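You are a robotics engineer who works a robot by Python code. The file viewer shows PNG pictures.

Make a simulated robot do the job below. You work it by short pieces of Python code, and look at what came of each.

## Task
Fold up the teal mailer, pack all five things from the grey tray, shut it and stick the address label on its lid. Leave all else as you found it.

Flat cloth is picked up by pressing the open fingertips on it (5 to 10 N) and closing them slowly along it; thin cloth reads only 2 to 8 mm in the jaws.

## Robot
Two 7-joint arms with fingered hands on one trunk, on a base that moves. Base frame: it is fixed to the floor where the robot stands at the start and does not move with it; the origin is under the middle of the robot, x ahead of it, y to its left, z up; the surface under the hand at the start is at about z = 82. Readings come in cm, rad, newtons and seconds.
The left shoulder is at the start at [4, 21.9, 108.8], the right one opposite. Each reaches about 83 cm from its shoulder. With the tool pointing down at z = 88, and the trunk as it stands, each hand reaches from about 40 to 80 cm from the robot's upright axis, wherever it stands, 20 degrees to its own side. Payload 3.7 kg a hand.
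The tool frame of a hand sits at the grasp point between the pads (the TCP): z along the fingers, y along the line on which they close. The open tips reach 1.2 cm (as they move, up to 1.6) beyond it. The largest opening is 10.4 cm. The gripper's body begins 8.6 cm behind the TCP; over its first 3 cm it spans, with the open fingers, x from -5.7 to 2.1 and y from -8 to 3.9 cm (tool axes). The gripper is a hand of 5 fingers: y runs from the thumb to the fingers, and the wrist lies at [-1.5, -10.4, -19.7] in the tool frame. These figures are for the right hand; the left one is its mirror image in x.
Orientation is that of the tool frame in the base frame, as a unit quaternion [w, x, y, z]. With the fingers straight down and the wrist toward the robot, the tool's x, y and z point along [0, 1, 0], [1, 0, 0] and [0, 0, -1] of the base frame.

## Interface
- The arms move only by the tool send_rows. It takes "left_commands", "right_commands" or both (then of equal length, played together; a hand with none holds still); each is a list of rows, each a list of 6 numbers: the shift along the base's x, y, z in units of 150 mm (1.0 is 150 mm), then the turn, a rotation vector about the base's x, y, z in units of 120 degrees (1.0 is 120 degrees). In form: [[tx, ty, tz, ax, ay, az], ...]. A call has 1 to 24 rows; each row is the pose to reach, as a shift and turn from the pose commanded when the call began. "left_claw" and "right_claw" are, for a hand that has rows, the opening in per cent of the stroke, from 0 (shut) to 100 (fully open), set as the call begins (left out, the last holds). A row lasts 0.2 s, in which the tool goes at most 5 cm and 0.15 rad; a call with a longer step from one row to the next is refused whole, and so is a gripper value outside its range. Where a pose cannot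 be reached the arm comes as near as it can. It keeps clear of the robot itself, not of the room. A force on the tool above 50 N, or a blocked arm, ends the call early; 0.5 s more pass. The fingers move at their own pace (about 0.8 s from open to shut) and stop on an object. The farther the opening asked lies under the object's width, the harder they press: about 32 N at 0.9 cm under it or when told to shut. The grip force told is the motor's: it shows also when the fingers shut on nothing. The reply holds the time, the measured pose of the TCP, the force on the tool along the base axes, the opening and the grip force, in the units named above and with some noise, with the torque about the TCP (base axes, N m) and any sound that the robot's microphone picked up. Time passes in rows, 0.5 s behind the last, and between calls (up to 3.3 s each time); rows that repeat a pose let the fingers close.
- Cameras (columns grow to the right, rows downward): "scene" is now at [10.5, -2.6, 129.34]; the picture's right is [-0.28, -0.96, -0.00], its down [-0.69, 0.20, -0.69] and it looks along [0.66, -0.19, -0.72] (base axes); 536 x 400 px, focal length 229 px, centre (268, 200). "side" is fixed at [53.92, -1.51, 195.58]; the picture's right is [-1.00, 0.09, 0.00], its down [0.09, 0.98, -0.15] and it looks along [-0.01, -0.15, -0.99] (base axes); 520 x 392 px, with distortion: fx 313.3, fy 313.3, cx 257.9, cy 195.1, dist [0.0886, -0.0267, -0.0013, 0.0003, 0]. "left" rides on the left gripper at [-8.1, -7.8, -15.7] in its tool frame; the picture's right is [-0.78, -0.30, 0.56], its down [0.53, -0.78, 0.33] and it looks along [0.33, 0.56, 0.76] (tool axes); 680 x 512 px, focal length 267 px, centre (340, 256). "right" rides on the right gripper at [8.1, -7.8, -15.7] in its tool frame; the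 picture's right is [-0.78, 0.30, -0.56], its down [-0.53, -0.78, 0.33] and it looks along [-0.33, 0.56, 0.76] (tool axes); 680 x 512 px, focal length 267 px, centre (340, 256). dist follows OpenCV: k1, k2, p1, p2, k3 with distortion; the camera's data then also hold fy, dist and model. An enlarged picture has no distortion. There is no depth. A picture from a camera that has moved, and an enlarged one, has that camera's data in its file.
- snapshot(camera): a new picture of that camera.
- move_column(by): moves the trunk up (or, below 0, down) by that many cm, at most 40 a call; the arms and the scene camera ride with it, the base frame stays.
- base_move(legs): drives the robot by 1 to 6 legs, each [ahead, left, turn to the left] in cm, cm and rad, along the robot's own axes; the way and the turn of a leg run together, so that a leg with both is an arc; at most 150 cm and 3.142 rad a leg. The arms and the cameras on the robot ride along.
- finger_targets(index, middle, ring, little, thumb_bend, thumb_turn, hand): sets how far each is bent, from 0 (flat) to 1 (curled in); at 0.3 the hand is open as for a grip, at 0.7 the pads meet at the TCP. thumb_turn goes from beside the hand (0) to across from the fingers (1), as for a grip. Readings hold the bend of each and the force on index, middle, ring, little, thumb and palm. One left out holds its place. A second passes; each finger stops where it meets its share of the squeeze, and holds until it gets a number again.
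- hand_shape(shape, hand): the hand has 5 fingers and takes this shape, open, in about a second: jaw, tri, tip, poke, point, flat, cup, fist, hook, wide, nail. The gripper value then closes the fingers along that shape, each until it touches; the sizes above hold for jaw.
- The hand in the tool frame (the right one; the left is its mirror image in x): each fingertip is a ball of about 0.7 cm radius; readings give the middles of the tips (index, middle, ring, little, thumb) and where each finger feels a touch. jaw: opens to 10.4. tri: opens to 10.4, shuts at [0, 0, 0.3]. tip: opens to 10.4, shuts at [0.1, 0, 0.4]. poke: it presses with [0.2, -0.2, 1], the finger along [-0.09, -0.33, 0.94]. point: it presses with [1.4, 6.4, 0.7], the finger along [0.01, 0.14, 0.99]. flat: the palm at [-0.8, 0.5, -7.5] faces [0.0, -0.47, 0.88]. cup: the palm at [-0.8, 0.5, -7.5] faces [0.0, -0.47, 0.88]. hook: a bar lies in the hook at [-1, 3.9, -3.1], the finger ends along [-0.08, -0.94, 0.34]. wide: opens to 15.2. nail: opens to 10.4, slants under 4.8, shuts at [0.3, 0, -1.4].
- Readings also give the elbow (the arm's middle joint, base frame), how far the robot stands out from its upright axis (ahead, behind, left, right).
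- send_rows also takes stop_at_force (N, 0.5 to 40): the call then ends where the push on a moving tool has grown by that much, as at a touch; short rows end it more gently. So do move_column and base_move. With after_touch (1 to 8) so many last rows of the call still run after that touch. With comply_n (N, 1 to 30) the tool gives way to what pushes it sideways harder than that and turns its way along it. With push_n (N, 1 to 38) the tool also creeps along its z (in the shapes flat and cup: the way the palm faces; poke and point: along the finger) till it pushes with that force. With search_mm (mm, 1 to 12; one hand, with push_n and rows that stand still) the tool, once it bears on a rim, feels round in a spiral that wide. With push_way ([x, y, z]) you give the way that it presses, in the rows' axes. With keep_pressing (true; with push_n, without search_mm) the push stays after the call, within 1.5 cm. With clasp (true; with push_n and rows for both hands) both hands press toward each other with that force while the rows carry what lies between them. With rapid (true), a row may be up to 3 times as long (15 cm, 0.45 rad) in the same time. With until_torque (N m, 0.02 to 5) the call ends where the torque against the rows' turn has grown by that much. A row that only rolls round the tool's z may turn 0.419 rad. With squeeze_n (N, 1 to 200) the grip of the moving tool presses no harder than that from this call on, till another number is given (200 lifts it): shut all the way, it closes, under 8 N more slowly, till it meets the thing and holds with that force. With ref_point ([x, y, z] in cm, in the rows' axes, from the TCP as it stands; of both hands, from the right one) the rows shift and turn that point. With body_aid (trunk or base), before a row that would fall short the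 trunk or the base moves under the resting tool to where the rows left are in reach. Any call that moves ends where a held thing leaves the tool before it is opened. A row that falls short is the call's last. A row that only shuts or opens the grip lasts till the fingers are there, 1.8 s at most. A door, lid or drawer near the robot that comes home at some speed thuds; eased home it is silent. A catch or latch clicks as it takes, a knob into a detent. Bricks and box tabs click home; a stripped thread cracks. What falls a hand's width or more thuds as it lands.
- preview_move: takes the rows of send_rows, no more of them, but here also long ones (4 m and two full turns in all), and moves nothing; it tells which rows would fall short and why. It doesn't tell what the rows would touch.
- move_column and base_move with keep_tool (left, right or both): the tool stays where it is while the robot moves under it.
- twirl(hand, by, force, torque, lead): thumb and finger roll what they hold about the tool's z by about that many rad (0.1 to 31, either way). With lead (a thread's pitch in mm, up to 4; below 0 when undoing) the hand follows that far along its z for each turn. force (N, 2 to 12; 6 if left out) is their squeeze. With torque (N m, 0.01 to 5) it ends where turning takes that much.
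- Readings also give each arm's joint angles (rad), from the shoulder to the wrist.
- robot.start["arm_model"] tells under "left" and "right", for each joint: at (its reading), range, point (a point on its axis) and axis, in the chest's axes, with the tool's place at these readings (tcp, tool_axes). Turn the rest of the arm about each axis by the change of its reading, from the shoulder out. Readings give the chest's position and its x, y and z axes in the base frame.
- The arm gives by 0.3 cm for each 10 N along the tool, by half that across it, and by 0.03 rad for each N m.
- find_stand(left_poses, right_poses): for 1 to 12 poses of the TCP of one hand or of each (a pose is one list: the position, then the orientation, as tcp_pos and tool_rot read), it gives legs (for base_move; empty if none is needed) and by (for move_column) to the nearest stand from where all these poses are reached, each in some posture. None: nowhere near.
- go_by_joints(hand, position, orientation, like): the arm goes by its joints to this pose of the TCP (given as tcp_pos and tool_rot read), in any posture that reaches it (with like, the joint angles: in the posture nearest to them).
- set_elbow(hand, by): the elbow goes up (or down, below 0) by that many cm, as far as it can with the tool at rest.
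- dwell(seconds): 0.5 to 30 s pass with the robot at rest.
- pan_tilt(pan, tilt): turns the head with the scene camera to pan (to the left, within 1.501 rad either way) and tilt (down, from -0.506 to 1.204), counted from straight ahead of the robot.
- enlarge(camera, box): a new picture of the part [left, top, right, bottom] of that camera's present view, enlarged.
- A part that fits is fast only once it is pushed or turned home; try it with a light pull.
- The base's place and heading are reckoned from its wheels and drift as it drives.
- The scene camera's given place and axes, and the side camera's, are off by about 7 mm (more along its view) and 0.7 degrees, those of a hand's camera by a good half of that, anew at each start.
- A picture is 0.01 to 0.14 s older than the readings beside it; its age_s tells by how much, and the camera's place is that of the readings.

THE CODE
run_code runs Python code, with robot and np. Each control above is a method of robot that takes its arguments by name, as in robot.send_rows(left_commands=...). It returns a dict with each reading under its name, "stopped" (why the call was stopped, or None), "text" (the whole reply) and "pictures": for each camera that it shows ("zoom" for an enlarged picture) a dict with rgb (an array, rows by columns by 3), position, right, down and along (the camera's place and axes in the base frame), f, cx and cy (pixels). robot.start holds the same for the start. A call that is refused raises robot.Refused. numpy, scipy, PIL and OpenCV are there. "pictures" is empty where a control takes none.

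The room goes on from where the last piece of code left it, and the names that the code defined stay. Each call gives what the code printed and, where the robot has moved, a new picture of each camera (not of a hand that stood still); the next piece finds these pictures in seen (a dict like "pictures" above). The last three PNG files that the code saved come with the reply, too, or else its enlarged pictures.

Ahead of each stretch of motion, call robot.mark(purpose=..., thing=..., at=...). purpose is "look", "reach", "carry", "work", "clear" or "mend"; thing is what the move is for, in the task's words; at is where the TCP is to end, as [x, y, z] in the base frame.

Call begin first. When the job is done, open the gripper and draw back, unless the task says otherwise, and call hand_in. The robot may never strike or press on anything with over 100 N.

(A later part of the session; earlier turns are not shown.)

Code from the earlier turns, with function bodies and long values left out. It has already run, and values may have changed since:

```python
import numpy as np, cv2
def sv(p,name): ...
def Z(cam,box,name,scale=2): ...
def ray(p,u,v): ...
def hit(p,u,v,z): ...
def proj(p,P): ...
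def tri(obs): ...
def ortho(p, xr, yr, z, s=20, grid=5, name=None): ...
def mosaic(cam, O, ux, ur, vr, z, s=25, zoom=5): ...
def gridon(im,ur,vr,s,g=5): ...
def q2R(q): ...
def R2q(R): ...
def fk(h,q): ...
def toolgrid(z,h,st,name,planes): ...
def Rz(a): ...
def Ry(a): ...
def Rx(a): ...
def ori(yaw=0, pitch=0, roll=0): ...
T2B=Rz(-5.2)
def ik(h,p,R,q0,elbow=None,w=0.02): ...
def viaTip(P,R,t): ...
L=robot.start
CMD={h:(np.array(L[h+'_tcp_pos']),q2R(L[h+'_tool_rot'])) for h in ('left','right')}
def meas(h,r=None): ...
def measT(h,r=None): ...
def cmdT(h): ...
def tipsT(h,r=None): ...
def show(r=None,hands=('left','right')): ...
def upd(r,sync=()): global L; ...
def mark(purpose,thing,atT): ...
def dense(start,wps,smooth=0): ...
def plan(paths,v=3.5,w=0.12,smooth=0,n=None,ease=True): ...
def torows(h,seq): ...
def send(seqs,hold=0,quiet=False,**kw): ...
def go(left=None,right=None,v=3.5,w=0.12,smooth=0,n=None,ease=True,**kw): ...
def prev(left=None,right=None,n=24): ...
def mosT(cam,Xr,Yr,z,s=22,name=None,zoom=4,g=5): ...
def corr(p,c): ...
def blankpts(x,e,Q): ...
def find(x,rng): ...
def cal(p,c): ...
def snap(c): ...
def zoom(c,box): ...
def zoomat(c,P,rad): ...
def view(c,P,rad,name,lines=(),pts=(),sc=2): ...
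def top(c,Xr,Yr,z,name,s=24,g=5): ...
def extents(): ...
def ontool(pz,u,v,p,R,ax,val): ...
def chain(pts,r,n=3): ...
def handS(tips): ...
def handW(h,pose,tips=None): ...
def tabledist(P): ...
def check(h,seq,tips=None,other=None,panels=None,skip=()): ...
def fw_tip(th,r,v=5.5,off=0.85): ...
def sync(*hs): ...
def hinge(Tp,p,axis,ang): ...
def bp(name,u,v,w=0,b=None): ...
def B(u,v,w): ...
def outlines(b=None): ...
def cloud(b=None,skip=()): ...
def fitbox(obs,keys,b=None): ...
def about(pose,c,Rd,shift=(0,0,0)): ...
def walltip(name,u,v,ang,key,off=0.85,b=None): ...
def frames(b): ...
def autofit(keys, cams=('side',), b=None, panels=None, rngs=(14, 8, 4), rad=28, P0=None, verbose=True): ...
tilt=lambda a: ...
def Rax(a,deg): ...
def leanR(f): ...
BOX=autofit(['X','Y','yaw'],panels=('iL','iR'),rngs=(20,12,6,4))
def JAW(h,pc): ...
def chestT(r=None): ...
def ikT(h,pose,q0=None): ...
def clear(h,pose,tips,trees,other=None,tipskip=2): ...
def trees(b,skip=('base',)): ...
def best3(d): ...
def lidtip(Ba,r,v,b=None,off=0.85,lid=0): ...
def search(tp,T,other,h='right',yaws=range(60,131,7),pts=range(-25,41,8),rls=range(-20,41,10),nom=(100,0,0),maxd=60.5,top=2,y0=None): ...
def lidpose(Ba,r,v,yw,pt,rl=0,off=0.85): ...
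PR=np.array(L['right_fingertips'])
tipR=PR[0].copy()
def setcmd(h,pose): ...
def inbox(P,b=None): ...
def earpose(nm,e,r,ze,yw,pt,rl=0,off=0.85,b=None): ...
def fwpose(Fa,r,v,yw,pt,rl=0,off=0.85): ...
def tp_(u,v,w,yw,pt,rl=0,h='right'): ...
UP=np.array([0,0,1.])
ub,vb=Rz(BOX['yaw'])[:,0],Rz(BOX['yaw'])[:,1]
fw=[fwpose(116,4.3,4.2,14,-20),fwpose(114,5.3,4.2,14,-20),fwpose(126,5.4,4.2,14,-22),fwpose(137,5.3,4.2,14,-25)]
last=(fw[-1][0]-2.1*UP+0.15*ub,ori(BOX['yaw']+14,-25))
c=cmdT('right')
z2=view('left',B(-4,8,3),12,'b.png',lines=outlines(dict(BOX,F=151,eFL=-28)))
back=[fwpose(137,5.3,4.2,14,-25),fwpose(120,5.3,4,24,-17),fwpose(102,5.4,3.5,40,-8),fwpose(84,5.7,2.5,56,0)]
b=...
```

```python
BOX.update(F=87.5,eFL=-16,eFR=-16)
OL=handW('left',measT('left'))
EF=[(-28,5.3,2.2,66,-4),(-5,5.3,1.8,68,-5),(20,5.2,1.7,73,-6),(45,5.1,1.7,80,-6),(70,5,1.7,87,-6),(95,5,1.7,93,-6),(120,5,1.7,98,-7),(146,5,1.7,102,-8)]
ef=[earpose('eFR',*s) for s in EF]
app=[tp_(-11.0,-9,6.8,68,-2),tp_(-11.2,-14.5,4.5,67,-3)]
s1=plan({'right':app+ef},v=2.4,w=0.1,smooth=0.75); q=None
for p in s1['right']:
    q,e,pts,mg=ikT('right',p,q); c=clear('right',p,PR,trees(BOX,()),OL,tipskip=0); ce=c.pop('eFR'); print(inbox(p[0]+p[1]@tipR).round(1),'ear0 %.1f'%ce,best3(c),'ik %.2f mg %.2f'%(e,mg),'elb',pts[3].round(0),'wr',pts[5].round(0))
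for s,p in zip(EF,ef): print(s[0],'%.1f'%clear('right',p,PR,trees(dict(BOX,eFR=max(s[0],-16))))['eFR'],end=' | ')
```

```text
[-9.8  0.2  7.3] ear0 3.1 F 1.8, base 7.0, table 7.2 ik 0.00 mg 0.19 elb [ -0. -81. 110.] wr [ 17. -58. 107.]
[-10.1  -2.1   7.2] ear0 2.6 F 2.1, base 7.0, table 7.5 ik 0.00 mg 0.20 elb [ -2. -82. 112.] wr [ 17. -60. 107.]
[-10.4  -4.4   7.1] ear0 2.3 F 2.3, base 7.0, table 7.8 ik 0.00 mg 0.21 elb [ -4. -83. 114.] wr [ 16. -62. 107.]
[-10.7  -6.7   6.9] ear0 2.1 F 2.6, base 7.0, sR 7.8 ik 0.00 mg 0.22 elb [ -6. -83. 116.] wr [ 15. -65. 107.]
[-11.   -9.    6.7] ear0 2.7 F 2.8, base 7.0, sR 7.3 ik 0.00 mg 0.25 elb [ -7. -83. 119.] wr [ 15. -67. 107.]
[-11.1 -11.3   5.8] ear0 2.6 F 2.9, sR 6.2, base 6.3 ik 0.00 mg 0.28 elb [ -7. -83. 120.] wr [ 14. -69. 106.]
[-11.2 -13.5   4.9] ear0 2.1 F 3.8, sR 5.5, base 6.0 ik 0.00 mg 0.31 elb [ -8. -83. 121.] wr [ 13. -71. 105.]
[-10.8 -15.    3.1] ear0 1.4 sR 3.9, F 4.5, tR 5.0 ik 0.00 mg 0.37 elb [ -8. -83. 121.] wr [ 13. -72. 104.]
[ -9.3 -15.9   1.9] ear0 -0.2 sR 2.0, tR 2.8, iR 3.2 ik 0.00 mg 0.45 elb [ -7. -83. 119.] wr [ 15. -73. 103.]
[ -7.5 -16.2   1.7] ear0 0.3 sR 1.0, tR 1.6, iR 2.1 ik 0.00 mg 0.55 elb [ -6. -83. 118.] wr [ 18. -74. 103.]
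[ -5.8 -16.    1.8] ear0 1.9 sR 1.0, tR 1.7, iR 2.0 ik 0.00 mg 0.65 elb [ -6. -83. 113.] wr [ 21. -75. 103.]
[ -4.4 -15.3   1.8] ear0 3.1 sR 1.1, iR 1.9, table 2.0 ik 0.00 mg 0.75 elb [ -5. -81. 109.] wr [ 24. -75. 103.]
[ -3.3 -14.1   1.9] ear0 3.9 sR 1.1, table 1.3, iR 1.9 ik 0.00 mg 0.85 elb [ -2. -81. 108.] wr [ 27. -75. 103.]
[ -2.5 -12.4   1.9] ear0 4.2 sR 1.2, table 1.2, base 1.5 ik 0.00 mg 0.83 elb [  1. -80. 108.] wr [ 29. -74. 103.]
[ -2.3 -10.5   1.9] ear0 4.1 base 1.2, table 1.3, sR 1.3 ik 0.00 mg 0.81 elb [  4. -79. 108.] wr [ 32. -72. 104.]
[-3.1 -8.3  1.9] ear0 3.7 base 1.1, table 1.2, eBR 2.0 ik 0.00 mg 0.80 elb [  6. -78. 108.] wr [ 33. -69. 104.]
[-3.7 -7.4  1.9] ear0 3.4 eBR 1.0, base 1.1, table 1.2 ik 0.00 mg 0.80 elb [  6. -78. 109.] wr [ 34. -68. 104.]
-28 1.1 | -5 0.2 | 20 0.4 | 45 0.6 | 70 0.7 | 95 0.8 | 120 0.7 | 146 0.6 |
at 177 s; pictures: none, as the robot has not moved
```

```python
EF[-2]=(120,5,1.7,95,-7); EF[-1]=(146,5,1.7,97,-8); EF[0]=(-30,5.3,2.2,66,-4)
ef=[earpose('eFR',*s) for s in EF]
mark('work','teal mailer: fold the right front ear in',ef[-1][0])
go(right=app+ef,v=2.2,w=0.1,smooth=0.5)
print(inbox(tipsT('right')[0]),L['right_fingertips'][0])
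z=view('side',bp('base',0,-6,0),20,'a.png',lines=outlines(dict(BOX,eFR=143)))
z2=view('scene',bp('base',0,-6,3),20,'b.png',lines=outlines(dict(BOX,eFR=143)))
```

```text
t 181.7 stopped: None | chest [-11.2 -29.6 118.3]
  left T [ 43.5  -24.05  83.28] dcmd [-0.   -0.29 -0.04] drot 0.014 F [ 3.2 -0.3 29.5] w 8.91 ff [0.1, 12.5, 0.0, 0.0, 16.6, 0.0] elb [15.  4. 99.] q [ 0.8   0.42 -0.94  1.57  0.66 -1.14  0.32]
  right T [ 31.89 -59.98  83.05] dcmd [0.22 0.12 0.09] drot 0.007 F [-0.   0.1 -0.5] w 5.07 ff [0.5, 0.1, 0.0, 0.0, 0.0, 0.1] elb [  6. -79. 111.] q [ 0.99  1.12 -1.26  1.62  1.77 -1.09 -1.09]
  > left_touch: [-, [0.93, 5.71, 0.95], -, -, [-0.43, -5.99, 0.91]]
  > right_touch: [[2.42, 10.42, -2.65], -, -, -, -]
  > right joints allow a turn about the tool's z of: [3.316, -2.443]
[-4.15664233 -7.0438833   2.00754794] [1.8, 9.77, -2.54]
at 182 s; pictures: scene, right, side, a.png, b.png
```

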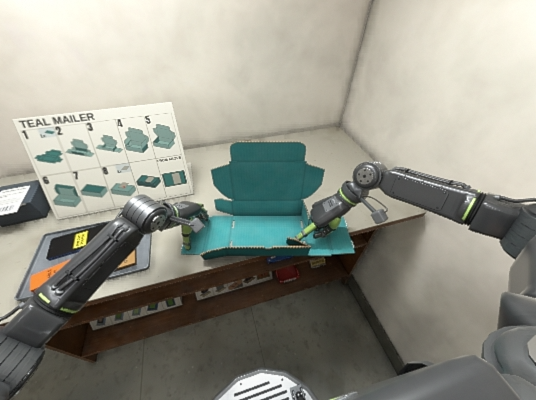

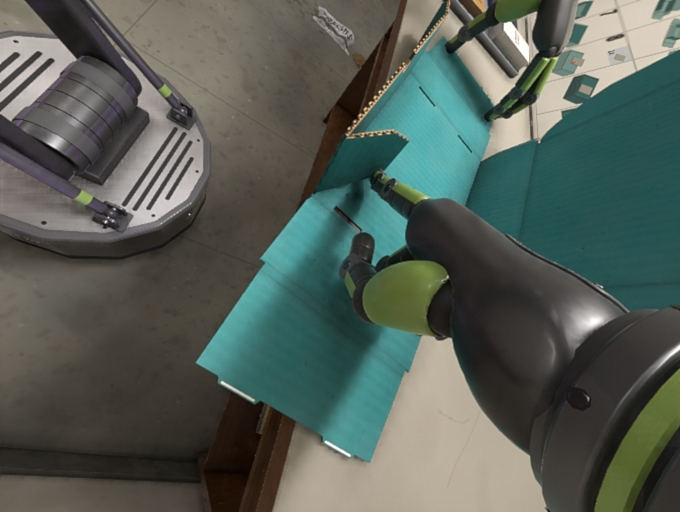

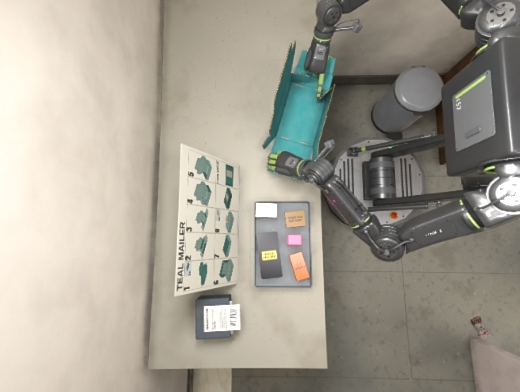

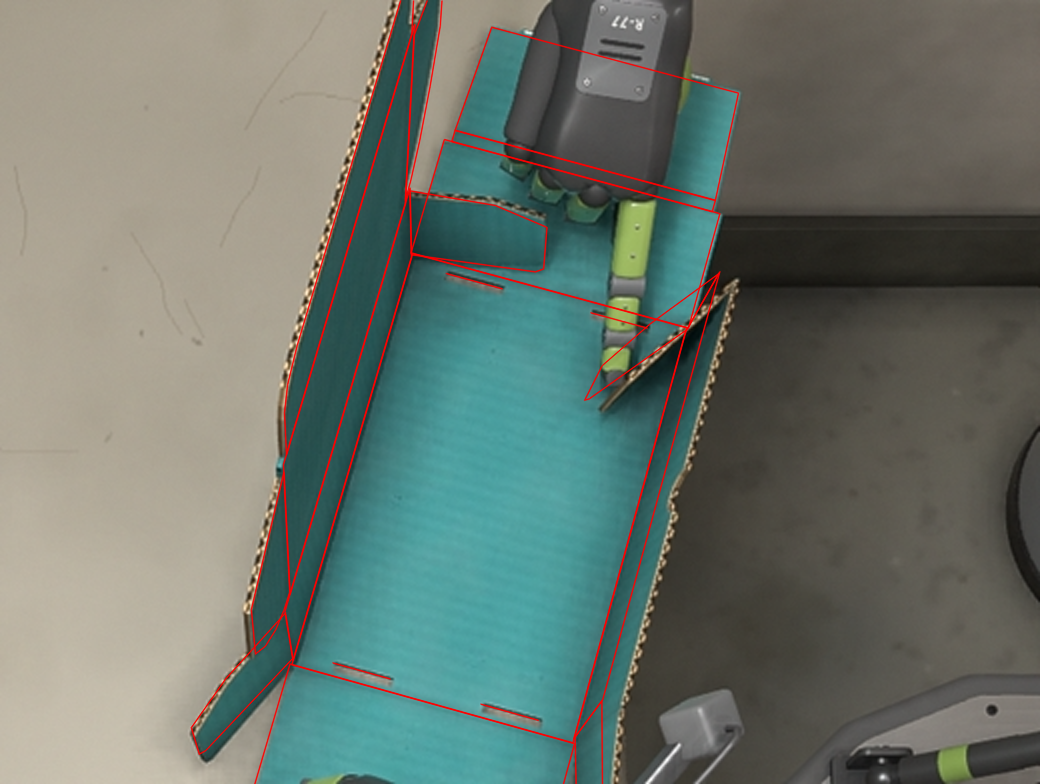

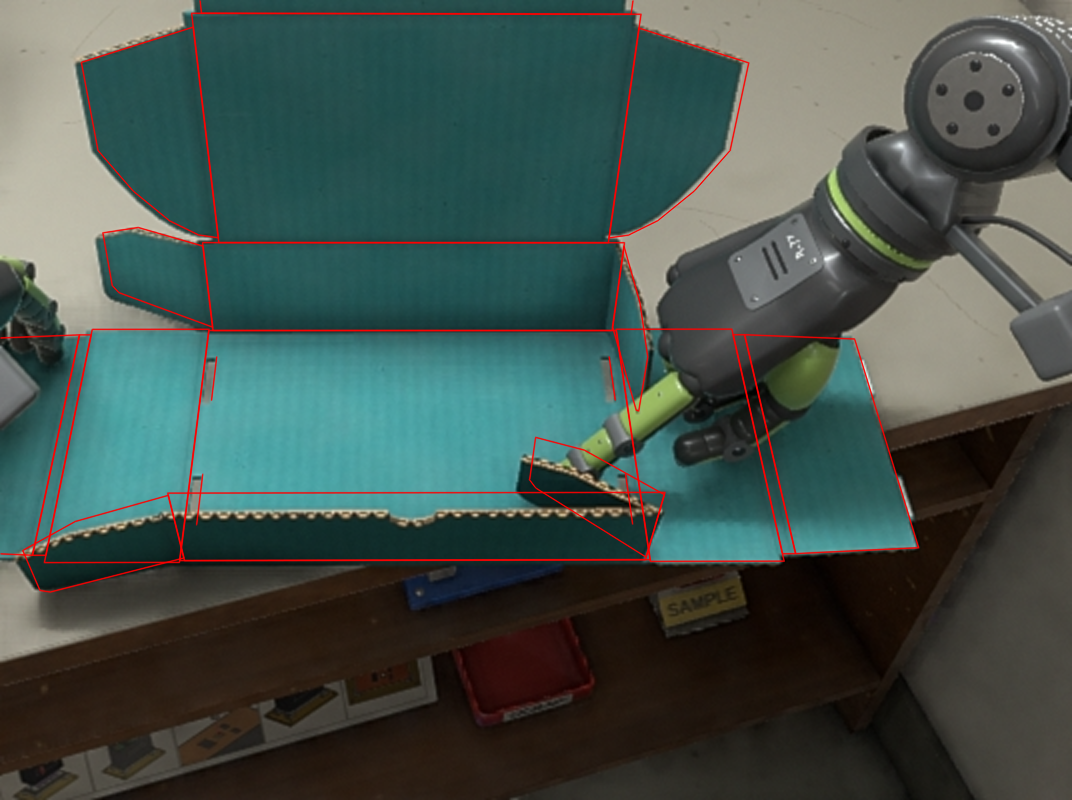

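```python
BOX.update(F=81,eFR=85)
def WIDE(h,pc): return JAW(h,pc/0.68)
def midpose(u,v,w,yw,pt,pc,h='right',rl=0,b=None):
    b=b or BOX; t=(WIDE(h,pc) if h=='right' else JAW(h,pc))[1]; return viaTip(bp('base',u,v,w,b),ori(b['yaw']+yw,pt,rl),t)
def bpose(u,v,w,yw,pt=0,rl=0): return (B(u,v,w),ori(BOX['yaw']+yw,pt,rl))
# left
JL=JAW('left',80)
Lpath=[bpose(0,20.5,3.2,-20),bpose(-0.7,12,3.6,-50),bpose(-0.6,5.5,3.0,-75),bpose(-0.6,4.8,1.7,-77)]
# right: out of the ear, then round the front edge and under
R1=[earpose('eFR',120,5,1.9,95,-7),earpose('eFR',92,5.1,2.2,91,-5),tp_(-2.2,-15.5,3.8,84,-2),tp_(-5,-22,5.5,66,6)]
R2=[midpose(-8.5,-26.5,4.5,52,30,68),midpose(-8.0,-27,-1.5,48,50,68),midpose(-4.3,-21.8,-3.0,48,55,68)]
T=trees(BOX,())
setcmd('left',(measT('left')[0]-1.2*UP,measT('left')[1]))
s1=plan({'right':R1,'left':Lpath[:2]},v=2.8,w=0.11,smooth=1); q=ql=None
for p,pl_ in zip(s1['right'],s1['left']):
    q,e,pts,mg=ikT('right',p,q); ql,el,_,mgl=ikT('left',pl_,ql)
    print(best3(clear('right',p,PR,trees(dict(BOX,eFR=140),()),tipskip=0)),'%.2f %.2f'%(e,mg),'|',best3(clear('left',pl_,JL,T,tipskip=0)),'%.2f %.2f'%(el,mgl))
print()
sv_=dict(CMD); setcmd('right',R1[-1]); setcmd('left',Lpath[1])
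s2=plan({'right':R2,'left':Lpath[2:]},v=3.2,w=0.12,smooth=1.5); CMD.update(sv_)
for p,pl_ in zip(s2['right'],s2['left']):
    q,e,pts,mg=ikT('right',p,q); ql,el,_,mgl=ikT('left',pl_,ql)
    print(best3(clear('right',p,WIDE('right',68),T,tipskip=0)),'%.2f %.2f'%(e,mg),'wr',pts[5].round(0),'elb',pts[3].round(0),'|',best3(clear('left',pl_,JL,T,tipskip=0)),'%.2f %.2f'%(el,mgl))
```

```text
eFR 1.0, base 1.6, table 1.7 0.00 0.84 | iL 0.0, table 0.1, tL 0.2 0.00 0.90
base 2.1, sR 2.1, table 2.2 0.00 0.83 | iL 2.0, sL 2.0, tL 2.0 0.00 0.91
sR 2.6, table 2.7, eBR 2.9 0.00 0.84 | sL 2.1, tL 2.1, table 2.1 0.00 0.89
sR 3.1, table 3.2, iR 3.4 0.00 0.84 | sL 2.1, table 2.2, iL 2.3 0.00 0.86
iR 3.6, sR 3.6, tR 3.6 0.00 0.83 | sL 2.2, table 2.3, iL 2.4 0.00 0.83
iR 3.9, tR 4.1, sR 4.3 0.00 0.78 | dL 2.1, sL 2.3, eBL 2.3 0.00 0.80
iR 4.5, tR 5.2, sR 5.5 0.00 0.74 | B 1.5, eBL 1.5, dL 1.6 0.00 0.77
iR 4.8, tR 5.8, sR 6.2 0.00 0.72 | eBL 1.4, B 1.4, dL 1.6 0.00 0.76

iR 2.0, table 4.3, tR 6.6 0.00 0.70 wr [ 13. -82. 102.] elb [-15. -76.  99.] | B 1.4, eBL 1.4, lid 1.5 0.00 0.74
iR 2.6, table 5.4, tR 6.8 0.00 0.67 wr [ 11. -83. 101.] elb [-17. -73.  97.] | B 1.4, lid 1.6, dL 1.6 0.00 0.72
iR 3.3, table 6.5, tR 7.2 0.00 0.65 wr [  8. -83.  99.] elb [-18. -70.  95.] | B 1.5, lid 1.6, dL 2.0 0.00 0.70
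iR 3.9, tR 7.7, table 7.7 0.00 0.64 wr [  5. -82.  98.] elb [-20. -67.  93.] | B 1.5, lid 1.7, base 2.1 0.00 0.68
iR 4.2, tR 8.0, sR 8.4 0.00 0.65 wr [  3. -82.  95.] elb [-20. -64.  92.] | B 1.6, lid 1.8, base 2.1 0.00 0.66
iR 3.0, tR 7.4, table 7.8 0.00 0.67 wr [  2. -82.  91.] elb [-20. -62.  91.] | B 1.7, lid 1.9, base 2.0 0.00 0.63
iR 2.2, tR 7.1, table 7.3 0.00 0.65 wr [  1. -82.  86.] elb [-19. -61.  90.] | B 1.8, base 1.9, lid 2.0 0.00 0.61
iR 2.3, tR 7.1, table 7.1 0.00 0.61 wr [  1. -82.  82.] elb [-17. -60.  89.] | base 1.9, B 1.9, table 1.9 0.00 0.58
iR 1.1, tR 5.2, table 5.3 0.00 0.62 wr [  3. -80.  80.] elb [-16. -59.  89.] | base 1.7, table 1.8, sL 2.0 0.00 0.55
iR 0.6, table 3.2, tR 3.5 0.00 0.59 wr [  5. -79.  78.] elb [-14. -59.  88.] | base 1.0, table 1.1, sL 1.6 0.00 0.52
iR 0.5, table 2.3, tR 3.0 0.00 0.58 wr [  6. -78.  77.] elb [-13. -58.  88.] | base 0.5, table 0.5, sL 1.4 0.00 0.51
at 182 s; pictures: none, as the robot has not moved
```

```python
R1[-1]=tp_(-5.5,-20.5,5.5,64,6)
R2=[midpose(-10.3,-24,4.2,48,28,68),midpose(-11,-24,-2.2,44,50,68),midpose(-4.4,-21.8,-3.1,48,55,68)]
mark('reach','teal mailer: right side wall',R2[-1][0])
go(right=R1,left=Lpath[:2],v=2.8,w=0.11,smooth=1,left_claw=80)
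sync('left')
s2=plan({'right':R2,'left':Lpath[2:]},v=3.2,w=0.12,smooth=1.5); q=None;o=[]
for p,pl_ in zip(s2['right'],s2['left']):
    q,e,pts,mg=ikT('right',p,q)
    o.append([min(clear('right',p,WIDE('right',68),T,tipskip=0).values()),pts[5][1],min(clear('left',pl_,JL,T,tipskip=0).values())])
o=np.array(o); print(o.round(1).tolist()); assert o[:,0].min()>0.3 and o[:,1].min()>-82.5 and o[:,2].min()>0.2
send(s2,right_claw=68)
print(L['right_fingertips'],L['right_shape'])
z=view('side',bp('base',0,-6,0),24,'a.png',lines=outlines())
z2=view('scene',bp('base',0,-6,3),24,'b.png',lines=outlines())
```

```text
t 182.9 stopped: stopped in row 4 (left hand): the held thing left the tool; the commanded pose is now the measured one | chest [-10.7 -29.4 118.2]
  left T [ 42.99 -24.68  84.4 ] dcmd [0. 0. 0.] drot 0.000 F [-0.3 -0.  -0.8] w 8.26 ff [0.0, 0.1, 0.1, 0.0, 0.0, 0.1] elb [16.  4. 99.] q [ 0.84  0.42 -0.94  1.58  0.77 -1.17  0.2 ]
  right T [ 31.04 -64.37  83.62] dcmd [0. 0. 0.] drot 0.000 F [-0.6  1.  -0.8] w 5.33 ff [0.2, 0.0, 0.0, 0.0, 0.1, 0.1] elb [  3. -81. 112.] q [ 0.92  1.24 -1.19  1.61  1.87 -1.04 -1.16]
  > left joints allow a turn about the tool's z of: [1.571, -1.745]
  > right joints allow a turn about the tool's z of: [3.491, -2.269]
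  > stopped in row 4 (left hand): the held thing left the tool; the commanded pose is now the measured one
[[0.0, -73.8, 1.0], [0.5, -75.0, 1.0], [1.0, -75.9, 1.1], [1.4, -76.7, 1.1], [1.9, -77.2, 1.2], [2.4, -77.6, 1.3], [3.0, -77.7, 1.3], [3.9, -77.6, 1.0], [4.1, -77.4, 1.2], [2.9, -77.4, 1.3], [2.5, -77.1, 1.5], [2.9, -76.8, 1.7], [1.3, -77.3, 1.7], [0.6, -77.8, 1.2], [0.6, -78.0, 0.5]]
Traceback (most recent call last):
  File "code95", line 10, in <module>
    o=np.array(o); print(o.round(1).tolist()); assert o[:,0].min()>0.3 and o[:,1].min()>-82.5 and o[:,2].min()>0.2
                                                      ^^^^^^^^^^^^^^^^^^^^^^^^^^^^^^^^^^^^^^^^^^^^^^^^^^^^^^^^^^^^
AssertionError
at 183 s; pictures: scene, right, left, side
```

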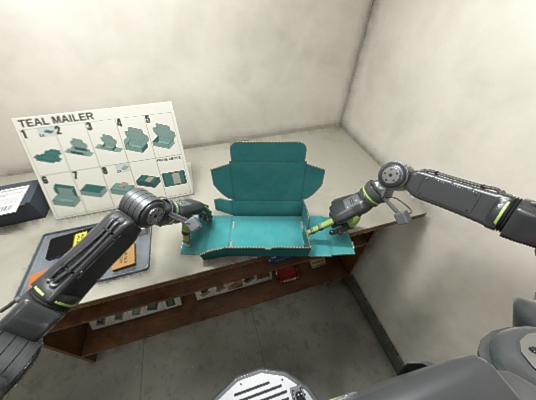

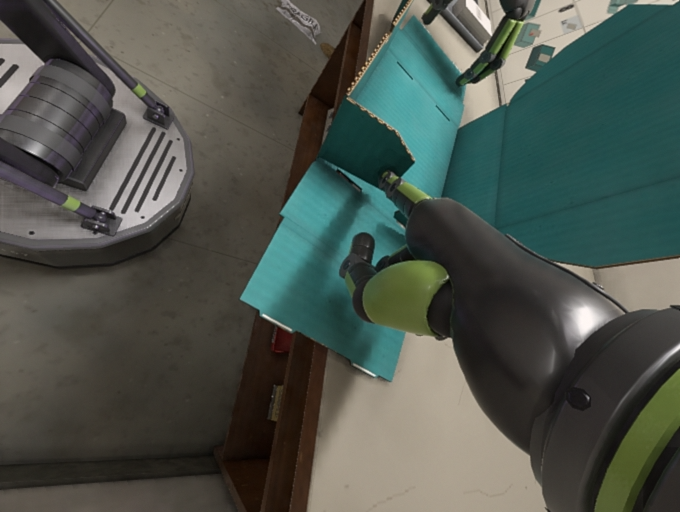

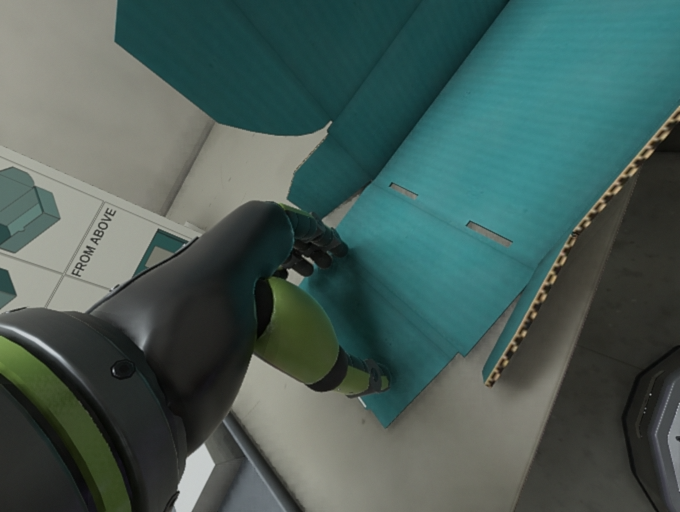

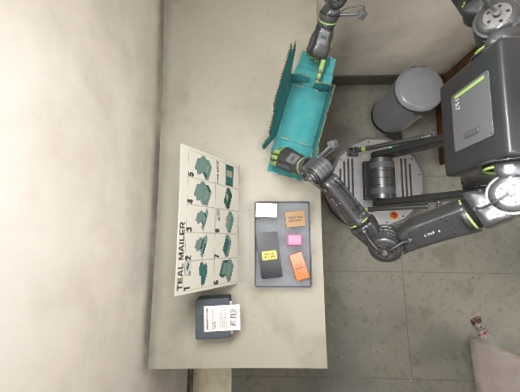

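```python
print(inbox(tipsT('right')[0]),inbox(measT('left')[0]))
z=view('side',bp('base',0,-6,0),20,'a.png',lines=outlines())
z2=view('scene',bp('base',0,-6,3),20,'b.png',lines=outlines())
z3=view('right',bp('base',-3,-11,3),8,'c.png',lines=outlines())
```

```text
[ -2.0576928  -11.02716778   3.30039319] [-0.20918329 20.20150847  2.18      ]
at 183 s; pictures: a.png, b.png, c.png
```

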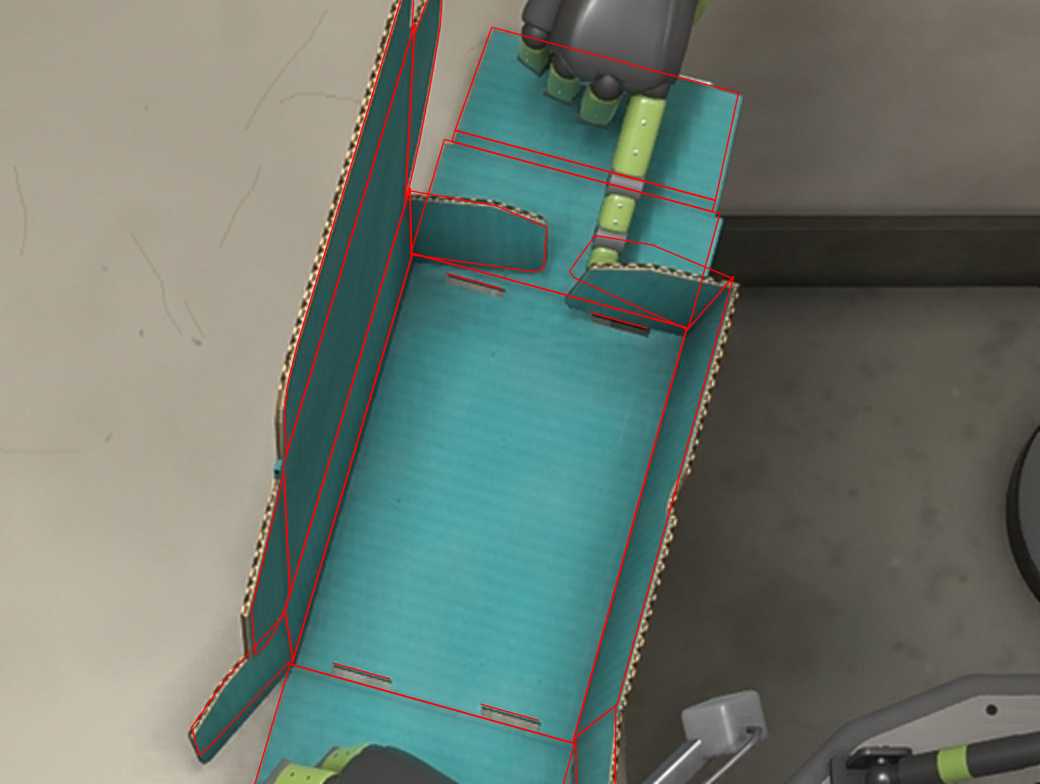

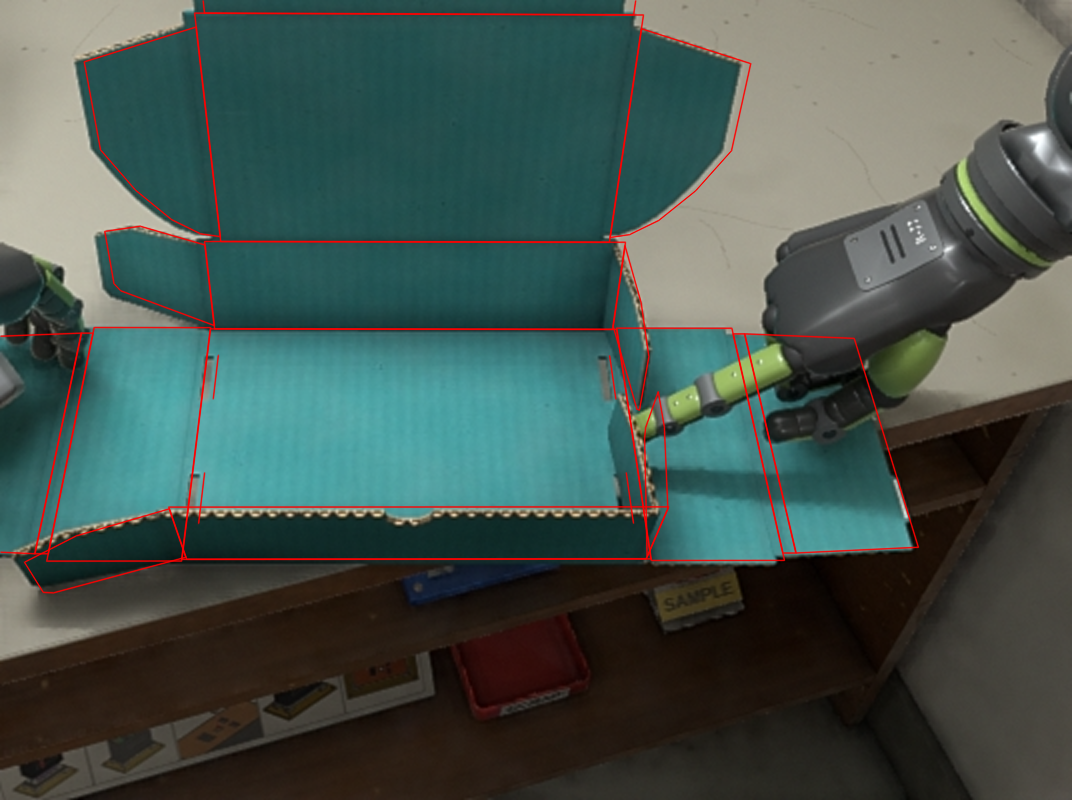

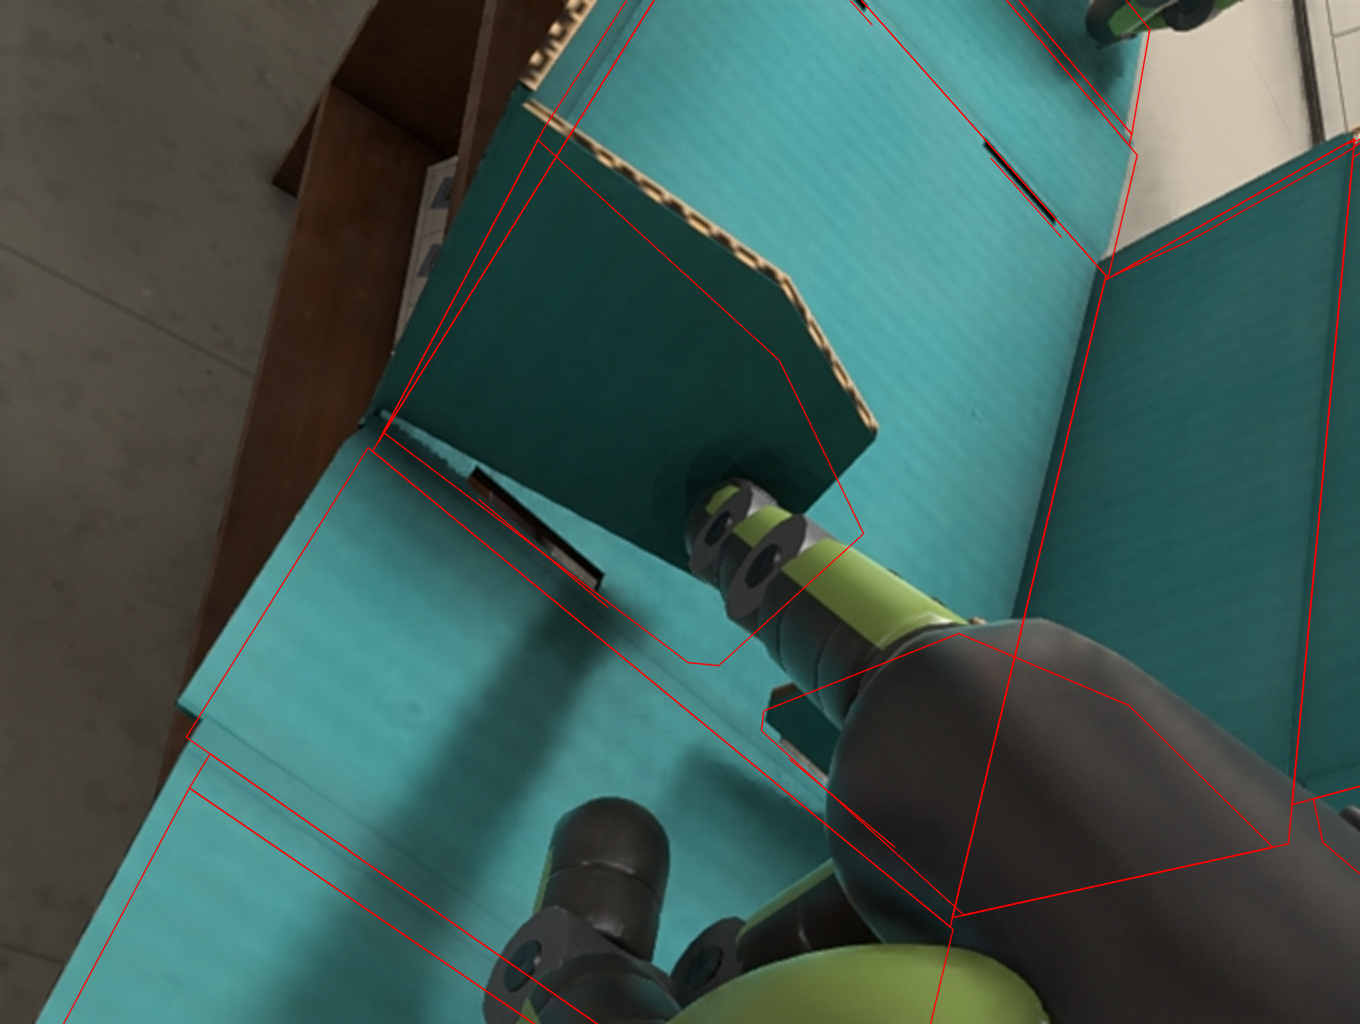

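```python
BOX.update(F=79.5,Y=-44.05,X=37.66); T=trees(BOX,())
Lpath=[bpose(-0.7,12,3.4,-50),bpose(-0.6,5.5,3.0,-75),bpose(-0.6,4.8,1.7,-77)]
R1=[tp_(-2.2,-15.5,4.2,84,-2),tp_(-5.5,-20.5,5.8,64,6)]
R2=[midpose(-10.3,-24,4.2,48,28,68),midpose(-11,-24,-2.2,44,50,68),midpose(-4.4,-21.8,-3.1,48,55,68)]
go(right=R1,left=Lpath[:1],v=2.8,w=0.11,smooth=1,quiet=True)
assert not L['stopped'],L['stopped']
s2=plan({'right':R2,'left':Lpath[1:]},v=3.2,w=0.12,smooth=1.5); q=None;o=[]
for p,pl_ in zip(s2['right'],s2['left']):
    q,e,pts,mg=ikT('right',p,q)
    o.append([min(clear('right',p,WIDE('right',68),T,tipskip=0).values()),pts[5][1],min(clear('left',pl_,JL,T,tipskip=0).values())])
o=np.array(o); print(o.round(1).tolist()); assert o[:,0].min()>0.3 and o[:,1].min()>-82.5 and o[:,2].min()>0.2
send(s2,right_claw=68)
print(L['right_fingertips'],L['right_shape'])
z=view('side',bp('base',0,-6,0),24,'a.png',lines=outlines())
z2=view('scene',bp('base',0,-6,3),24,'b.png',lines=outlines())
```

```text
[[2.1, -80.0, 1.4], [2.5, -79.5, 1.4], [3.2, -78.8, 1.5], [4.0, -78.0, 1.5], [4.0, -77.3, 1.6], [2.9, -78.2, 1.7], [2.5, -80.1, 1.8], [2.9, -82.0, 1.8], [1.3, -83.6, 1.7], [0.6, -85.3, 1.0], [0.6, -86.3, 0.5]]
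Traceback (most recent call last):
  File "code97", line 11, in <module>
    o=np.array(o); print(o.round(1).tolist()); assert o[:,0].min()>0.3 and o[:,1].min()>-82.5 and o[:,2].min()>0.2
                                                      ^^^^^^^^^^^^^^^^^^^^^^^^^^^^^^^^^^^^^^^^^^^^^^^^^^^^^^^^^^^^
AssertionError
at 185 s; pictures: scene, right, left, side
```

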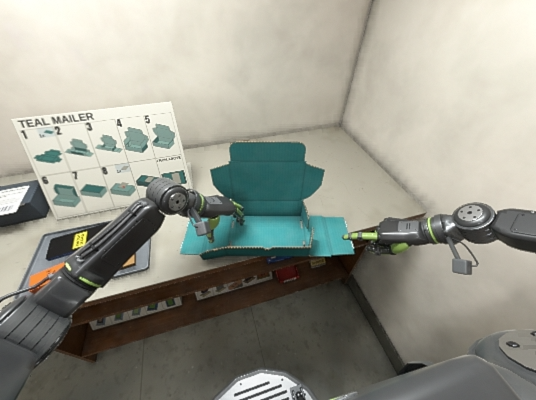

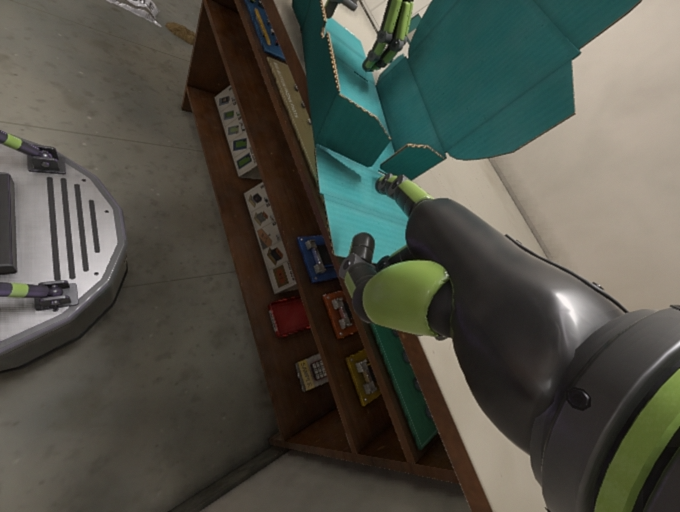

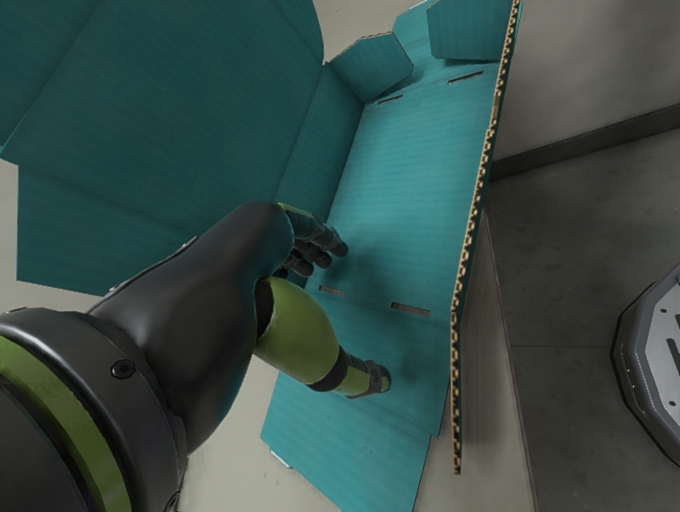

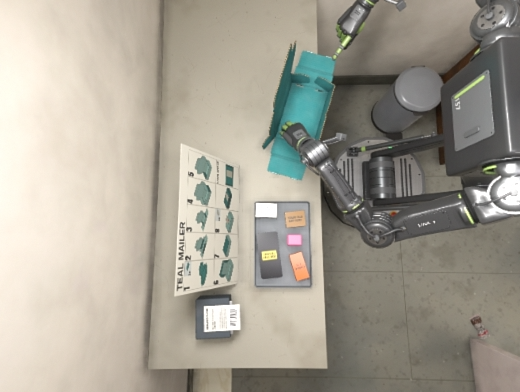

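```python
show(); q=None
for p in s2['right']:
    q,e,pts,mg=ikT('right',p,q); print('%.2f %.2f'%(e,mg),q.round(2),pts[5].round(0),(p[0]+p[1]@[-1.5,-10.4,-19.7]).round(0),pts[3].round(0))
r=robot.preview_move(right_commands=torows('right',s2['right'])); print(r['text'][:900])
```

```text
t 185.2 stopped: None | chest [-10.9 -29.6 118.3]
  left T [ 40.1  -32.46  85.49] dcmd [-0.19 -0.14 -0.04] drot 0.007 F [-0.6 -0.9 -0.4] w 8.3 ff [0.0, 0.0, 0.1, 0.1, 0.0, 0.1] elb [ 18.   0. 100.] q [ 0.91  0.3  -1.    1.47  1.05 -1.15 -0.25]
  right T [ 21.37 -69.84  84.73] dcmd [-0.08  0.08  0.15] drot 0.006 F [ 0.4 -0.3 -0.5] w 5.0 ff [0.0, 0.0, 0.1, 0.1, 0.0, 0.0] elb [ -9. -83. 121.] q [ 0.66  1.73 -1.31  1.89  2.49 -0.5  -1.44]
  > left joints allow a turn about the tool's z of: [1.396, -2.094]
  > right joints allow a turn about the tool's z of: [1.222, -2.793]
0.00 0.47 [ 1.31  1.76 -1.92  1.92  2.4  -0.5  -1.4 ] [ 12. -80. 102.] [ 12. -80. 102.] [-12. -83. 119.]
0.01 0.35 [ 1.6   1.87 -2.21  1.97  2.44 -0.46 -1.49] [  9. -80. 101.] [  9. -79. 101.] [-15. -82. 117.]
0.01 0.14 [ 1.86  2.04 -2.42  2.02  2.34 -0.48 -1.47] [  6. -79.  99.] [  6. -79.  99.] [-20. -80. 113.]
0.01 0.07 [ 1.99  2.24 -2.5   2.05  2.26 -0.53 -1.48] [  3. -78.  98.] [  3. -78.  98.] [-24. -77. 109.]
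0.01 0.00 [ 2.07  2.38 -2.57  2.02  2.32 -0.58 -1.62] [  1. -77.  95.] [  1. -77.  95.] [-26. -74. 106.]
1.45 0.00 [ 2.24  2.57 -2.57  1.91  2.25 -0.78 -1.67] [ -1. -78.  92.] [ -0. -77.  90.] [-27. -69. 101.]
4.61 0.00 [ 2.26  2.57 -2.57  1.81  2.39 -0.87 -1.8 ] [ -1. -80.  90.] [ -1. -77.  86.] [-27. -69. 101.]
7.77 0.00 [ 2.31  2.57 -2.57  1.7   2.47 -0.97 -1.88] [ -2. -82.  88.] [ -2. -77.  81.] [-26. -69. 100.]
9.15 0.00 [ 2.44  2.57 -2.57  1.6   2.41 -1.07 -1.83] [  1. -84.  88.] [  1. -77.  79.] [-23. -69.  97.]
10.30 0.00 [ 2.59  2.57 -2.57  1.49  2.34 -1.17 -1.79] [  4. -85.  87.] [  4. -78.  78.] [-20. -69.  95.]
10.84 0.00 [ 2.67  2.57 -2.57  1.41  2.3  -1.23 -1.78] [  5. -86.  86.] [  6. -78.  77.] [-18. -69.  94.]
right hand would fall short: row 6, 7, 8, 9, 10, 11 (row 6: joint 3, 5 at its end (1 is at the shoulder); short by 2.6 cm and 0.105 rad; another posture of the arm reaches the last pose; with body_aid the robot looks for a place from which the rows are in reach)
right fingertips at the last pose, as now bent (base frame): [[20.0, -64.1, 83.8], [13.4, -70.0, 77.3], [13.6, -71.5, 77.4], [13.8, -72.7, 77.7], [16.4, -65.7, 78.6]]
at 185 s; pictures: scene, side
```

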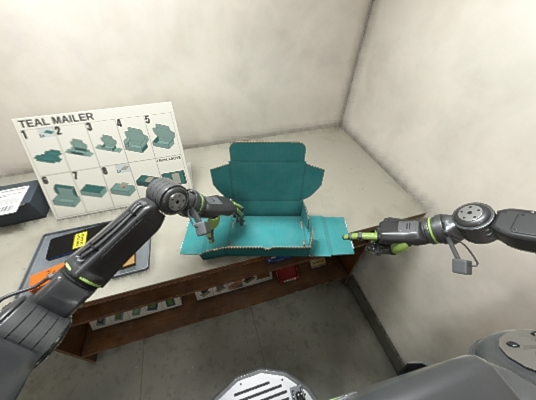

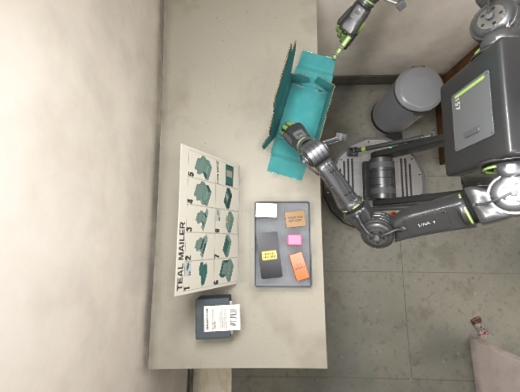

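```python
upd(robot.set_elbow(hand='right',by=-18)); show(hands=('right',))
s2=plan({'right':R2,'left':Lpath[1:]},v=3.2,w=0.12,smooth=1.5)
r=robot.preview_move(right_commands=torows('right',s2['right'])); print(r['text'][:400])
if r['text'].startswith('every row'):
    send(s2,right_claw=68)
    print(L['right_fingertips'],L['right_shape'])
    z=view('side',bp('base',0,-6,0),24,'a.png',lines=outlines())
    z2=view('scene',bp('base',0,-6,3),24,'b.png',lines=outlines())
```

```text
t 187.9 stopped: None | chest [-10.9 -29.4 118.3]
  right T [ 21.29 -70.03  84.67] dcmd [-0.15 -0.11  0.09] drot 0.006 F [ 1.1 -1.   0.5] w 4.98 ff [0.0, 0.1, 0.0, 0.0, 0.0, 0.0] elb [-14. -81. 111.] q [ 2.25  1.92 -2.55  1.89  1.91 -0.84 -1.06]
  > right hand out of reach, approached as far as the arm can: row 1
right hand would fall short: row 6, 7, 8, 9, 10, 11 (row 6: joint 2, 3 at its end (1 is at the shoulder); short by 1.1 cm and 0.052 rad; another posture of the arm reaches the last pose; with body_aid the robot looks for a place from which the rows are in reach)
right fingertips at the last pose, as now bent (base frame): [[20.0, -64.1, 83.8], [13.4, -70.0, 77.3], [13.6, -71.5, 77.4], [13.8, -72.7
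at 188 s; pictures: scene, side
```

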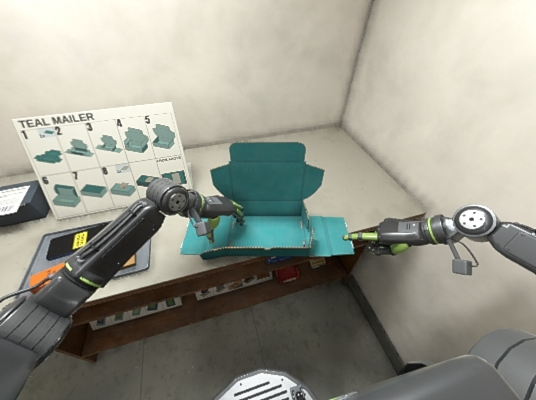

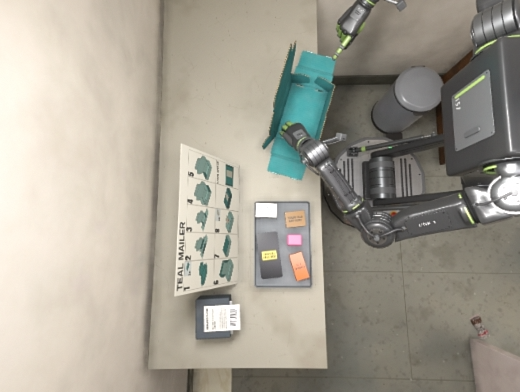

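```python
def fkT(h,q):
    c,A=chestT(); p,R,pts,_=fk(h,q); return (A@p+c,A@R),pts@A.T+c
qn=np.array(L['right_joint angles'])
for name,tg in (('R2[0]',R2[0]),('mid',midpose(-11.5,-24.5,2,46,36,68)),('R2[1]',R2[1])):
  for seed in ([-0.5,1.0,0.3,1.9,1.5,-0.8,-1],[0,1.2,-0.3,1.9,1.8,-0.6,-1]):
    qg,e,pts,mg=ikT('right',tg,np.array(seed,float)); print(name,qg.round(2),'%.2f %.2f'%(e,mg),pts[3].round(0))
    o=[]
    for t in np.linspace(0,1,9):
        pose,pts=fkT('right',qn+(qg-qn)*t); P,r,_=handW('right',pose,PR)
        o.append([min(clear('right',pose,PR,T,tipskip=0).values()),(P[:,1]-r).min(),pts[3][1],pose[0][2]])
    print(np.round(o,1).tolist())
```

```text
R2[0] [-0.55  0.24  0.86  2.05  1.61 -1.31 -1.18] 0.00 0.46 [-22. -60.  92.]
[[5.3, -85.6, -81.3, 84.8], [8.6, -84.1, -82.8, 90.1], [5.0, -78.1, -82.8, 93.1], [6.6, -70.9, -81.3, 94.2], [8.5, -66.0, -78.6, 95.4], [10.0, -65.7, -75.0, 96.8], [9.2, -70.0, -70.7, 96.0], [5.0, -76.8, -65.7, 91.0], [8.6, -82.8, -60.1, 84.0]]
R2[0] [-0.02  1.82 -1.25  2.05  1.17  0.78 -0.09] 0.00 0.46 [ -7. -82. 124.]
[[5.3, -85.6, -81.3, 84.8], [2.9, -86.2, -81.5, 83.1], [3.7, -86.5, -81.7, 82.3], [4.5, -86.5, -81.9, 82.2], [4.9, -86.2, -82.0, 82.4], [5.7, -85.7, -82.2, 82.7], [5.1, -84.9, -82.3, 82.9], [5.9, -83.9, -82.4, 83.3], [8.6, -82.8, -82.4, 84.0]]
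mid [-0.56  0.14  0.87  1.92  1.75 -1.29 -1.43] 0.00 0.54 [-23. -57.  91.]
[[5.3, -85.6, -81.3, 84.8], [8.6, -84.3, -82.9, 90.1], [5.0, -78.2, -82.7, 93.1], [6.7, -70.8, -80.9, 94.2], [8.5, -65.9, -77.8, 95.3], [9.8, -65.8, -73.7, 96.7], [8.5, -70.4, -68.8, 95.4], [3.2, -77.3, -63.2, 89.2], [7.8, -82.8, -57.0, 81.1]]
mid [-0.1   1.66 -1.28  1.92  1.16  0.99 -0.16] 0.00 0.59 [ -7. -83. 119.]
[[5.3, -85.6, -81.3, 84.8], [2.6, -86.4, -81.7, 82.8], [3.3, -86.8, -82.0, 81.7], [2.9, -86.8, -82.3, 81.2], [3.0, -86.4, -82.5, 80.8], [3.7, -85.8, -82.7, 80.4], [2.7, -84.9, -82.9, 80.1], [3.9, -83.9, -82.9, 80.2], [7.8, -82.8, -83.0, 81.1]]
R2[1] [-0.47  0.09  0.8   1.57  1.98 -1.32 -1.82] 0.00 0.49 [-20. -55.  90.]
[[5.3, -85.6, -81.3, 84.8], [8.9, -85.4, -82.9, 90.2], [6.2, -80.2, -82.6, 93.4], [4.4, -73.4, -80.7, 94.4], [5.6, -68.7, -77.3, 95.1], [5.8, -68.3, -73.0, 95.5], [5.6, -72.3, -67.8, 93.0], [-0.1, -78.1, -61.9, 85.5], [5.6, -82.1, -55.4, 75.8]]
R2[1] [-0.47  0.09  0.8   1.57  1.99 -1.32 -1.82] 0.00 0.49 [-20. -55.  90.]
[[5.3, -85.6, -81.3, 84.8], [8.9, -85.4, -82.9, 90.1], [6.2, -80.2, -82.6, 93.4], [4.4, -73.5, -80.7, 94.4], [5.6, -68.7, -77.4, 95.0], [5.8, -68.3, -73.0, 95.4], [5.6, -72.2, -67.8, 93.0], [-0.1, -78.1, -61.9, 85.5], [5.6, -82.1, -55.5, 75.8]]
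at 188 s; pictures: none, as the robot has not moved
```

```python
c,A=chestT()
def ikw(h,pose,q0,w=0.5):
    c,A=chestT(); q,e,pts,mg=ik(h,A.T@(pose[0]-c),A.T@pose[1],np.array(q0,float),w=w); q,e,pts,mg=ik(h,A.T@(pose[0]-c),A.T@pose[1],q,w=w); return q,e,pts@A.T+c,mg
qg,e,pts,mg=ikw('right',R2[0],[-0.65,0.85,0.35,2.05,1.7,-0.9,-1.1],w=1.5); print(qg.round(2),e,mg,pts[3].round(0))
o=[]
for t in np.linspace(0,1,13):
    pose,pts=fkT('right',qn+(qg-qn)*t); P,r,_=handW('right',pose,PR)
    o.append([min(clear('right',pose,PR,T,tipskip=0).values()),(P[:,1]-r).min(),pts[3][1],pose[0][2]])
o=np.array(o); print(o.round(1).tolist())
assert o[:,0].min()>3 and o[:,1].min()>-87 and e<0.3
def gbj(h,pose,like):
    r=upd(robot.go_by_joints(hand=h,position=[float(a) for a in T2B@pose[0]],orientation=[float(a) for a in R2q(T2B@pose[1])],like=[float(a) for a in like])); setcmd(h,pose); show(hands=(h,)); return r
print(np.round(R2q(meas('right')[1]),3),L['right_tool_rot'])
gbj('right',R2[0],qg)
s2=plan({'right':R2[1:],'left':Lpath[1:]},v=3.2,w=0.12,smooth=1.5)
r=robot.preview_move(right_commands=torows('right',s2['right'])); print(r['text'][:300])
```

```text
[-0.84  0.51  0.7   2.05  1.86 -0.9  -1.26] 0.0023964531190731205 0.31421590127442756 [-27. -68.  99.]
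[[5.3, -85.6, -81.3, 84.8], [6.9, -85.5, -82.4, 87.4], [7.7, -83.5, -82.9, 89.3], [4.3, -80.1, -83.0, 90.2], [3.0, -76.1, -82.5, 90.1], [3.2, -72.3, -81.7, 89.9], [3.4, -69.5, -80.5, 89.8], [4.1, -68.2, -79.0, 90.2], [4.5, -68.6, -77.2, 90.5], [3.6, -70.8, -75.2, 90.0], [2.6, -74.3, -73.0, 88.4], [4.4, -78.6, -70.5, 86.0], [8.6, -82.8, -67.7, 84.0]]
Traceback (most recent call last):
  File "code101", line 10, in <module>
    assert o[:,0].min()>3 and o[:,1].min()>-87 and e<0.3
           ^^^^^^^^^^^^^^^^^^^^^^^^^^^^^^^^^^^^^^^^^^^^^
AssertionError
at 188 s; pictures: none, as the robot has not moved
```

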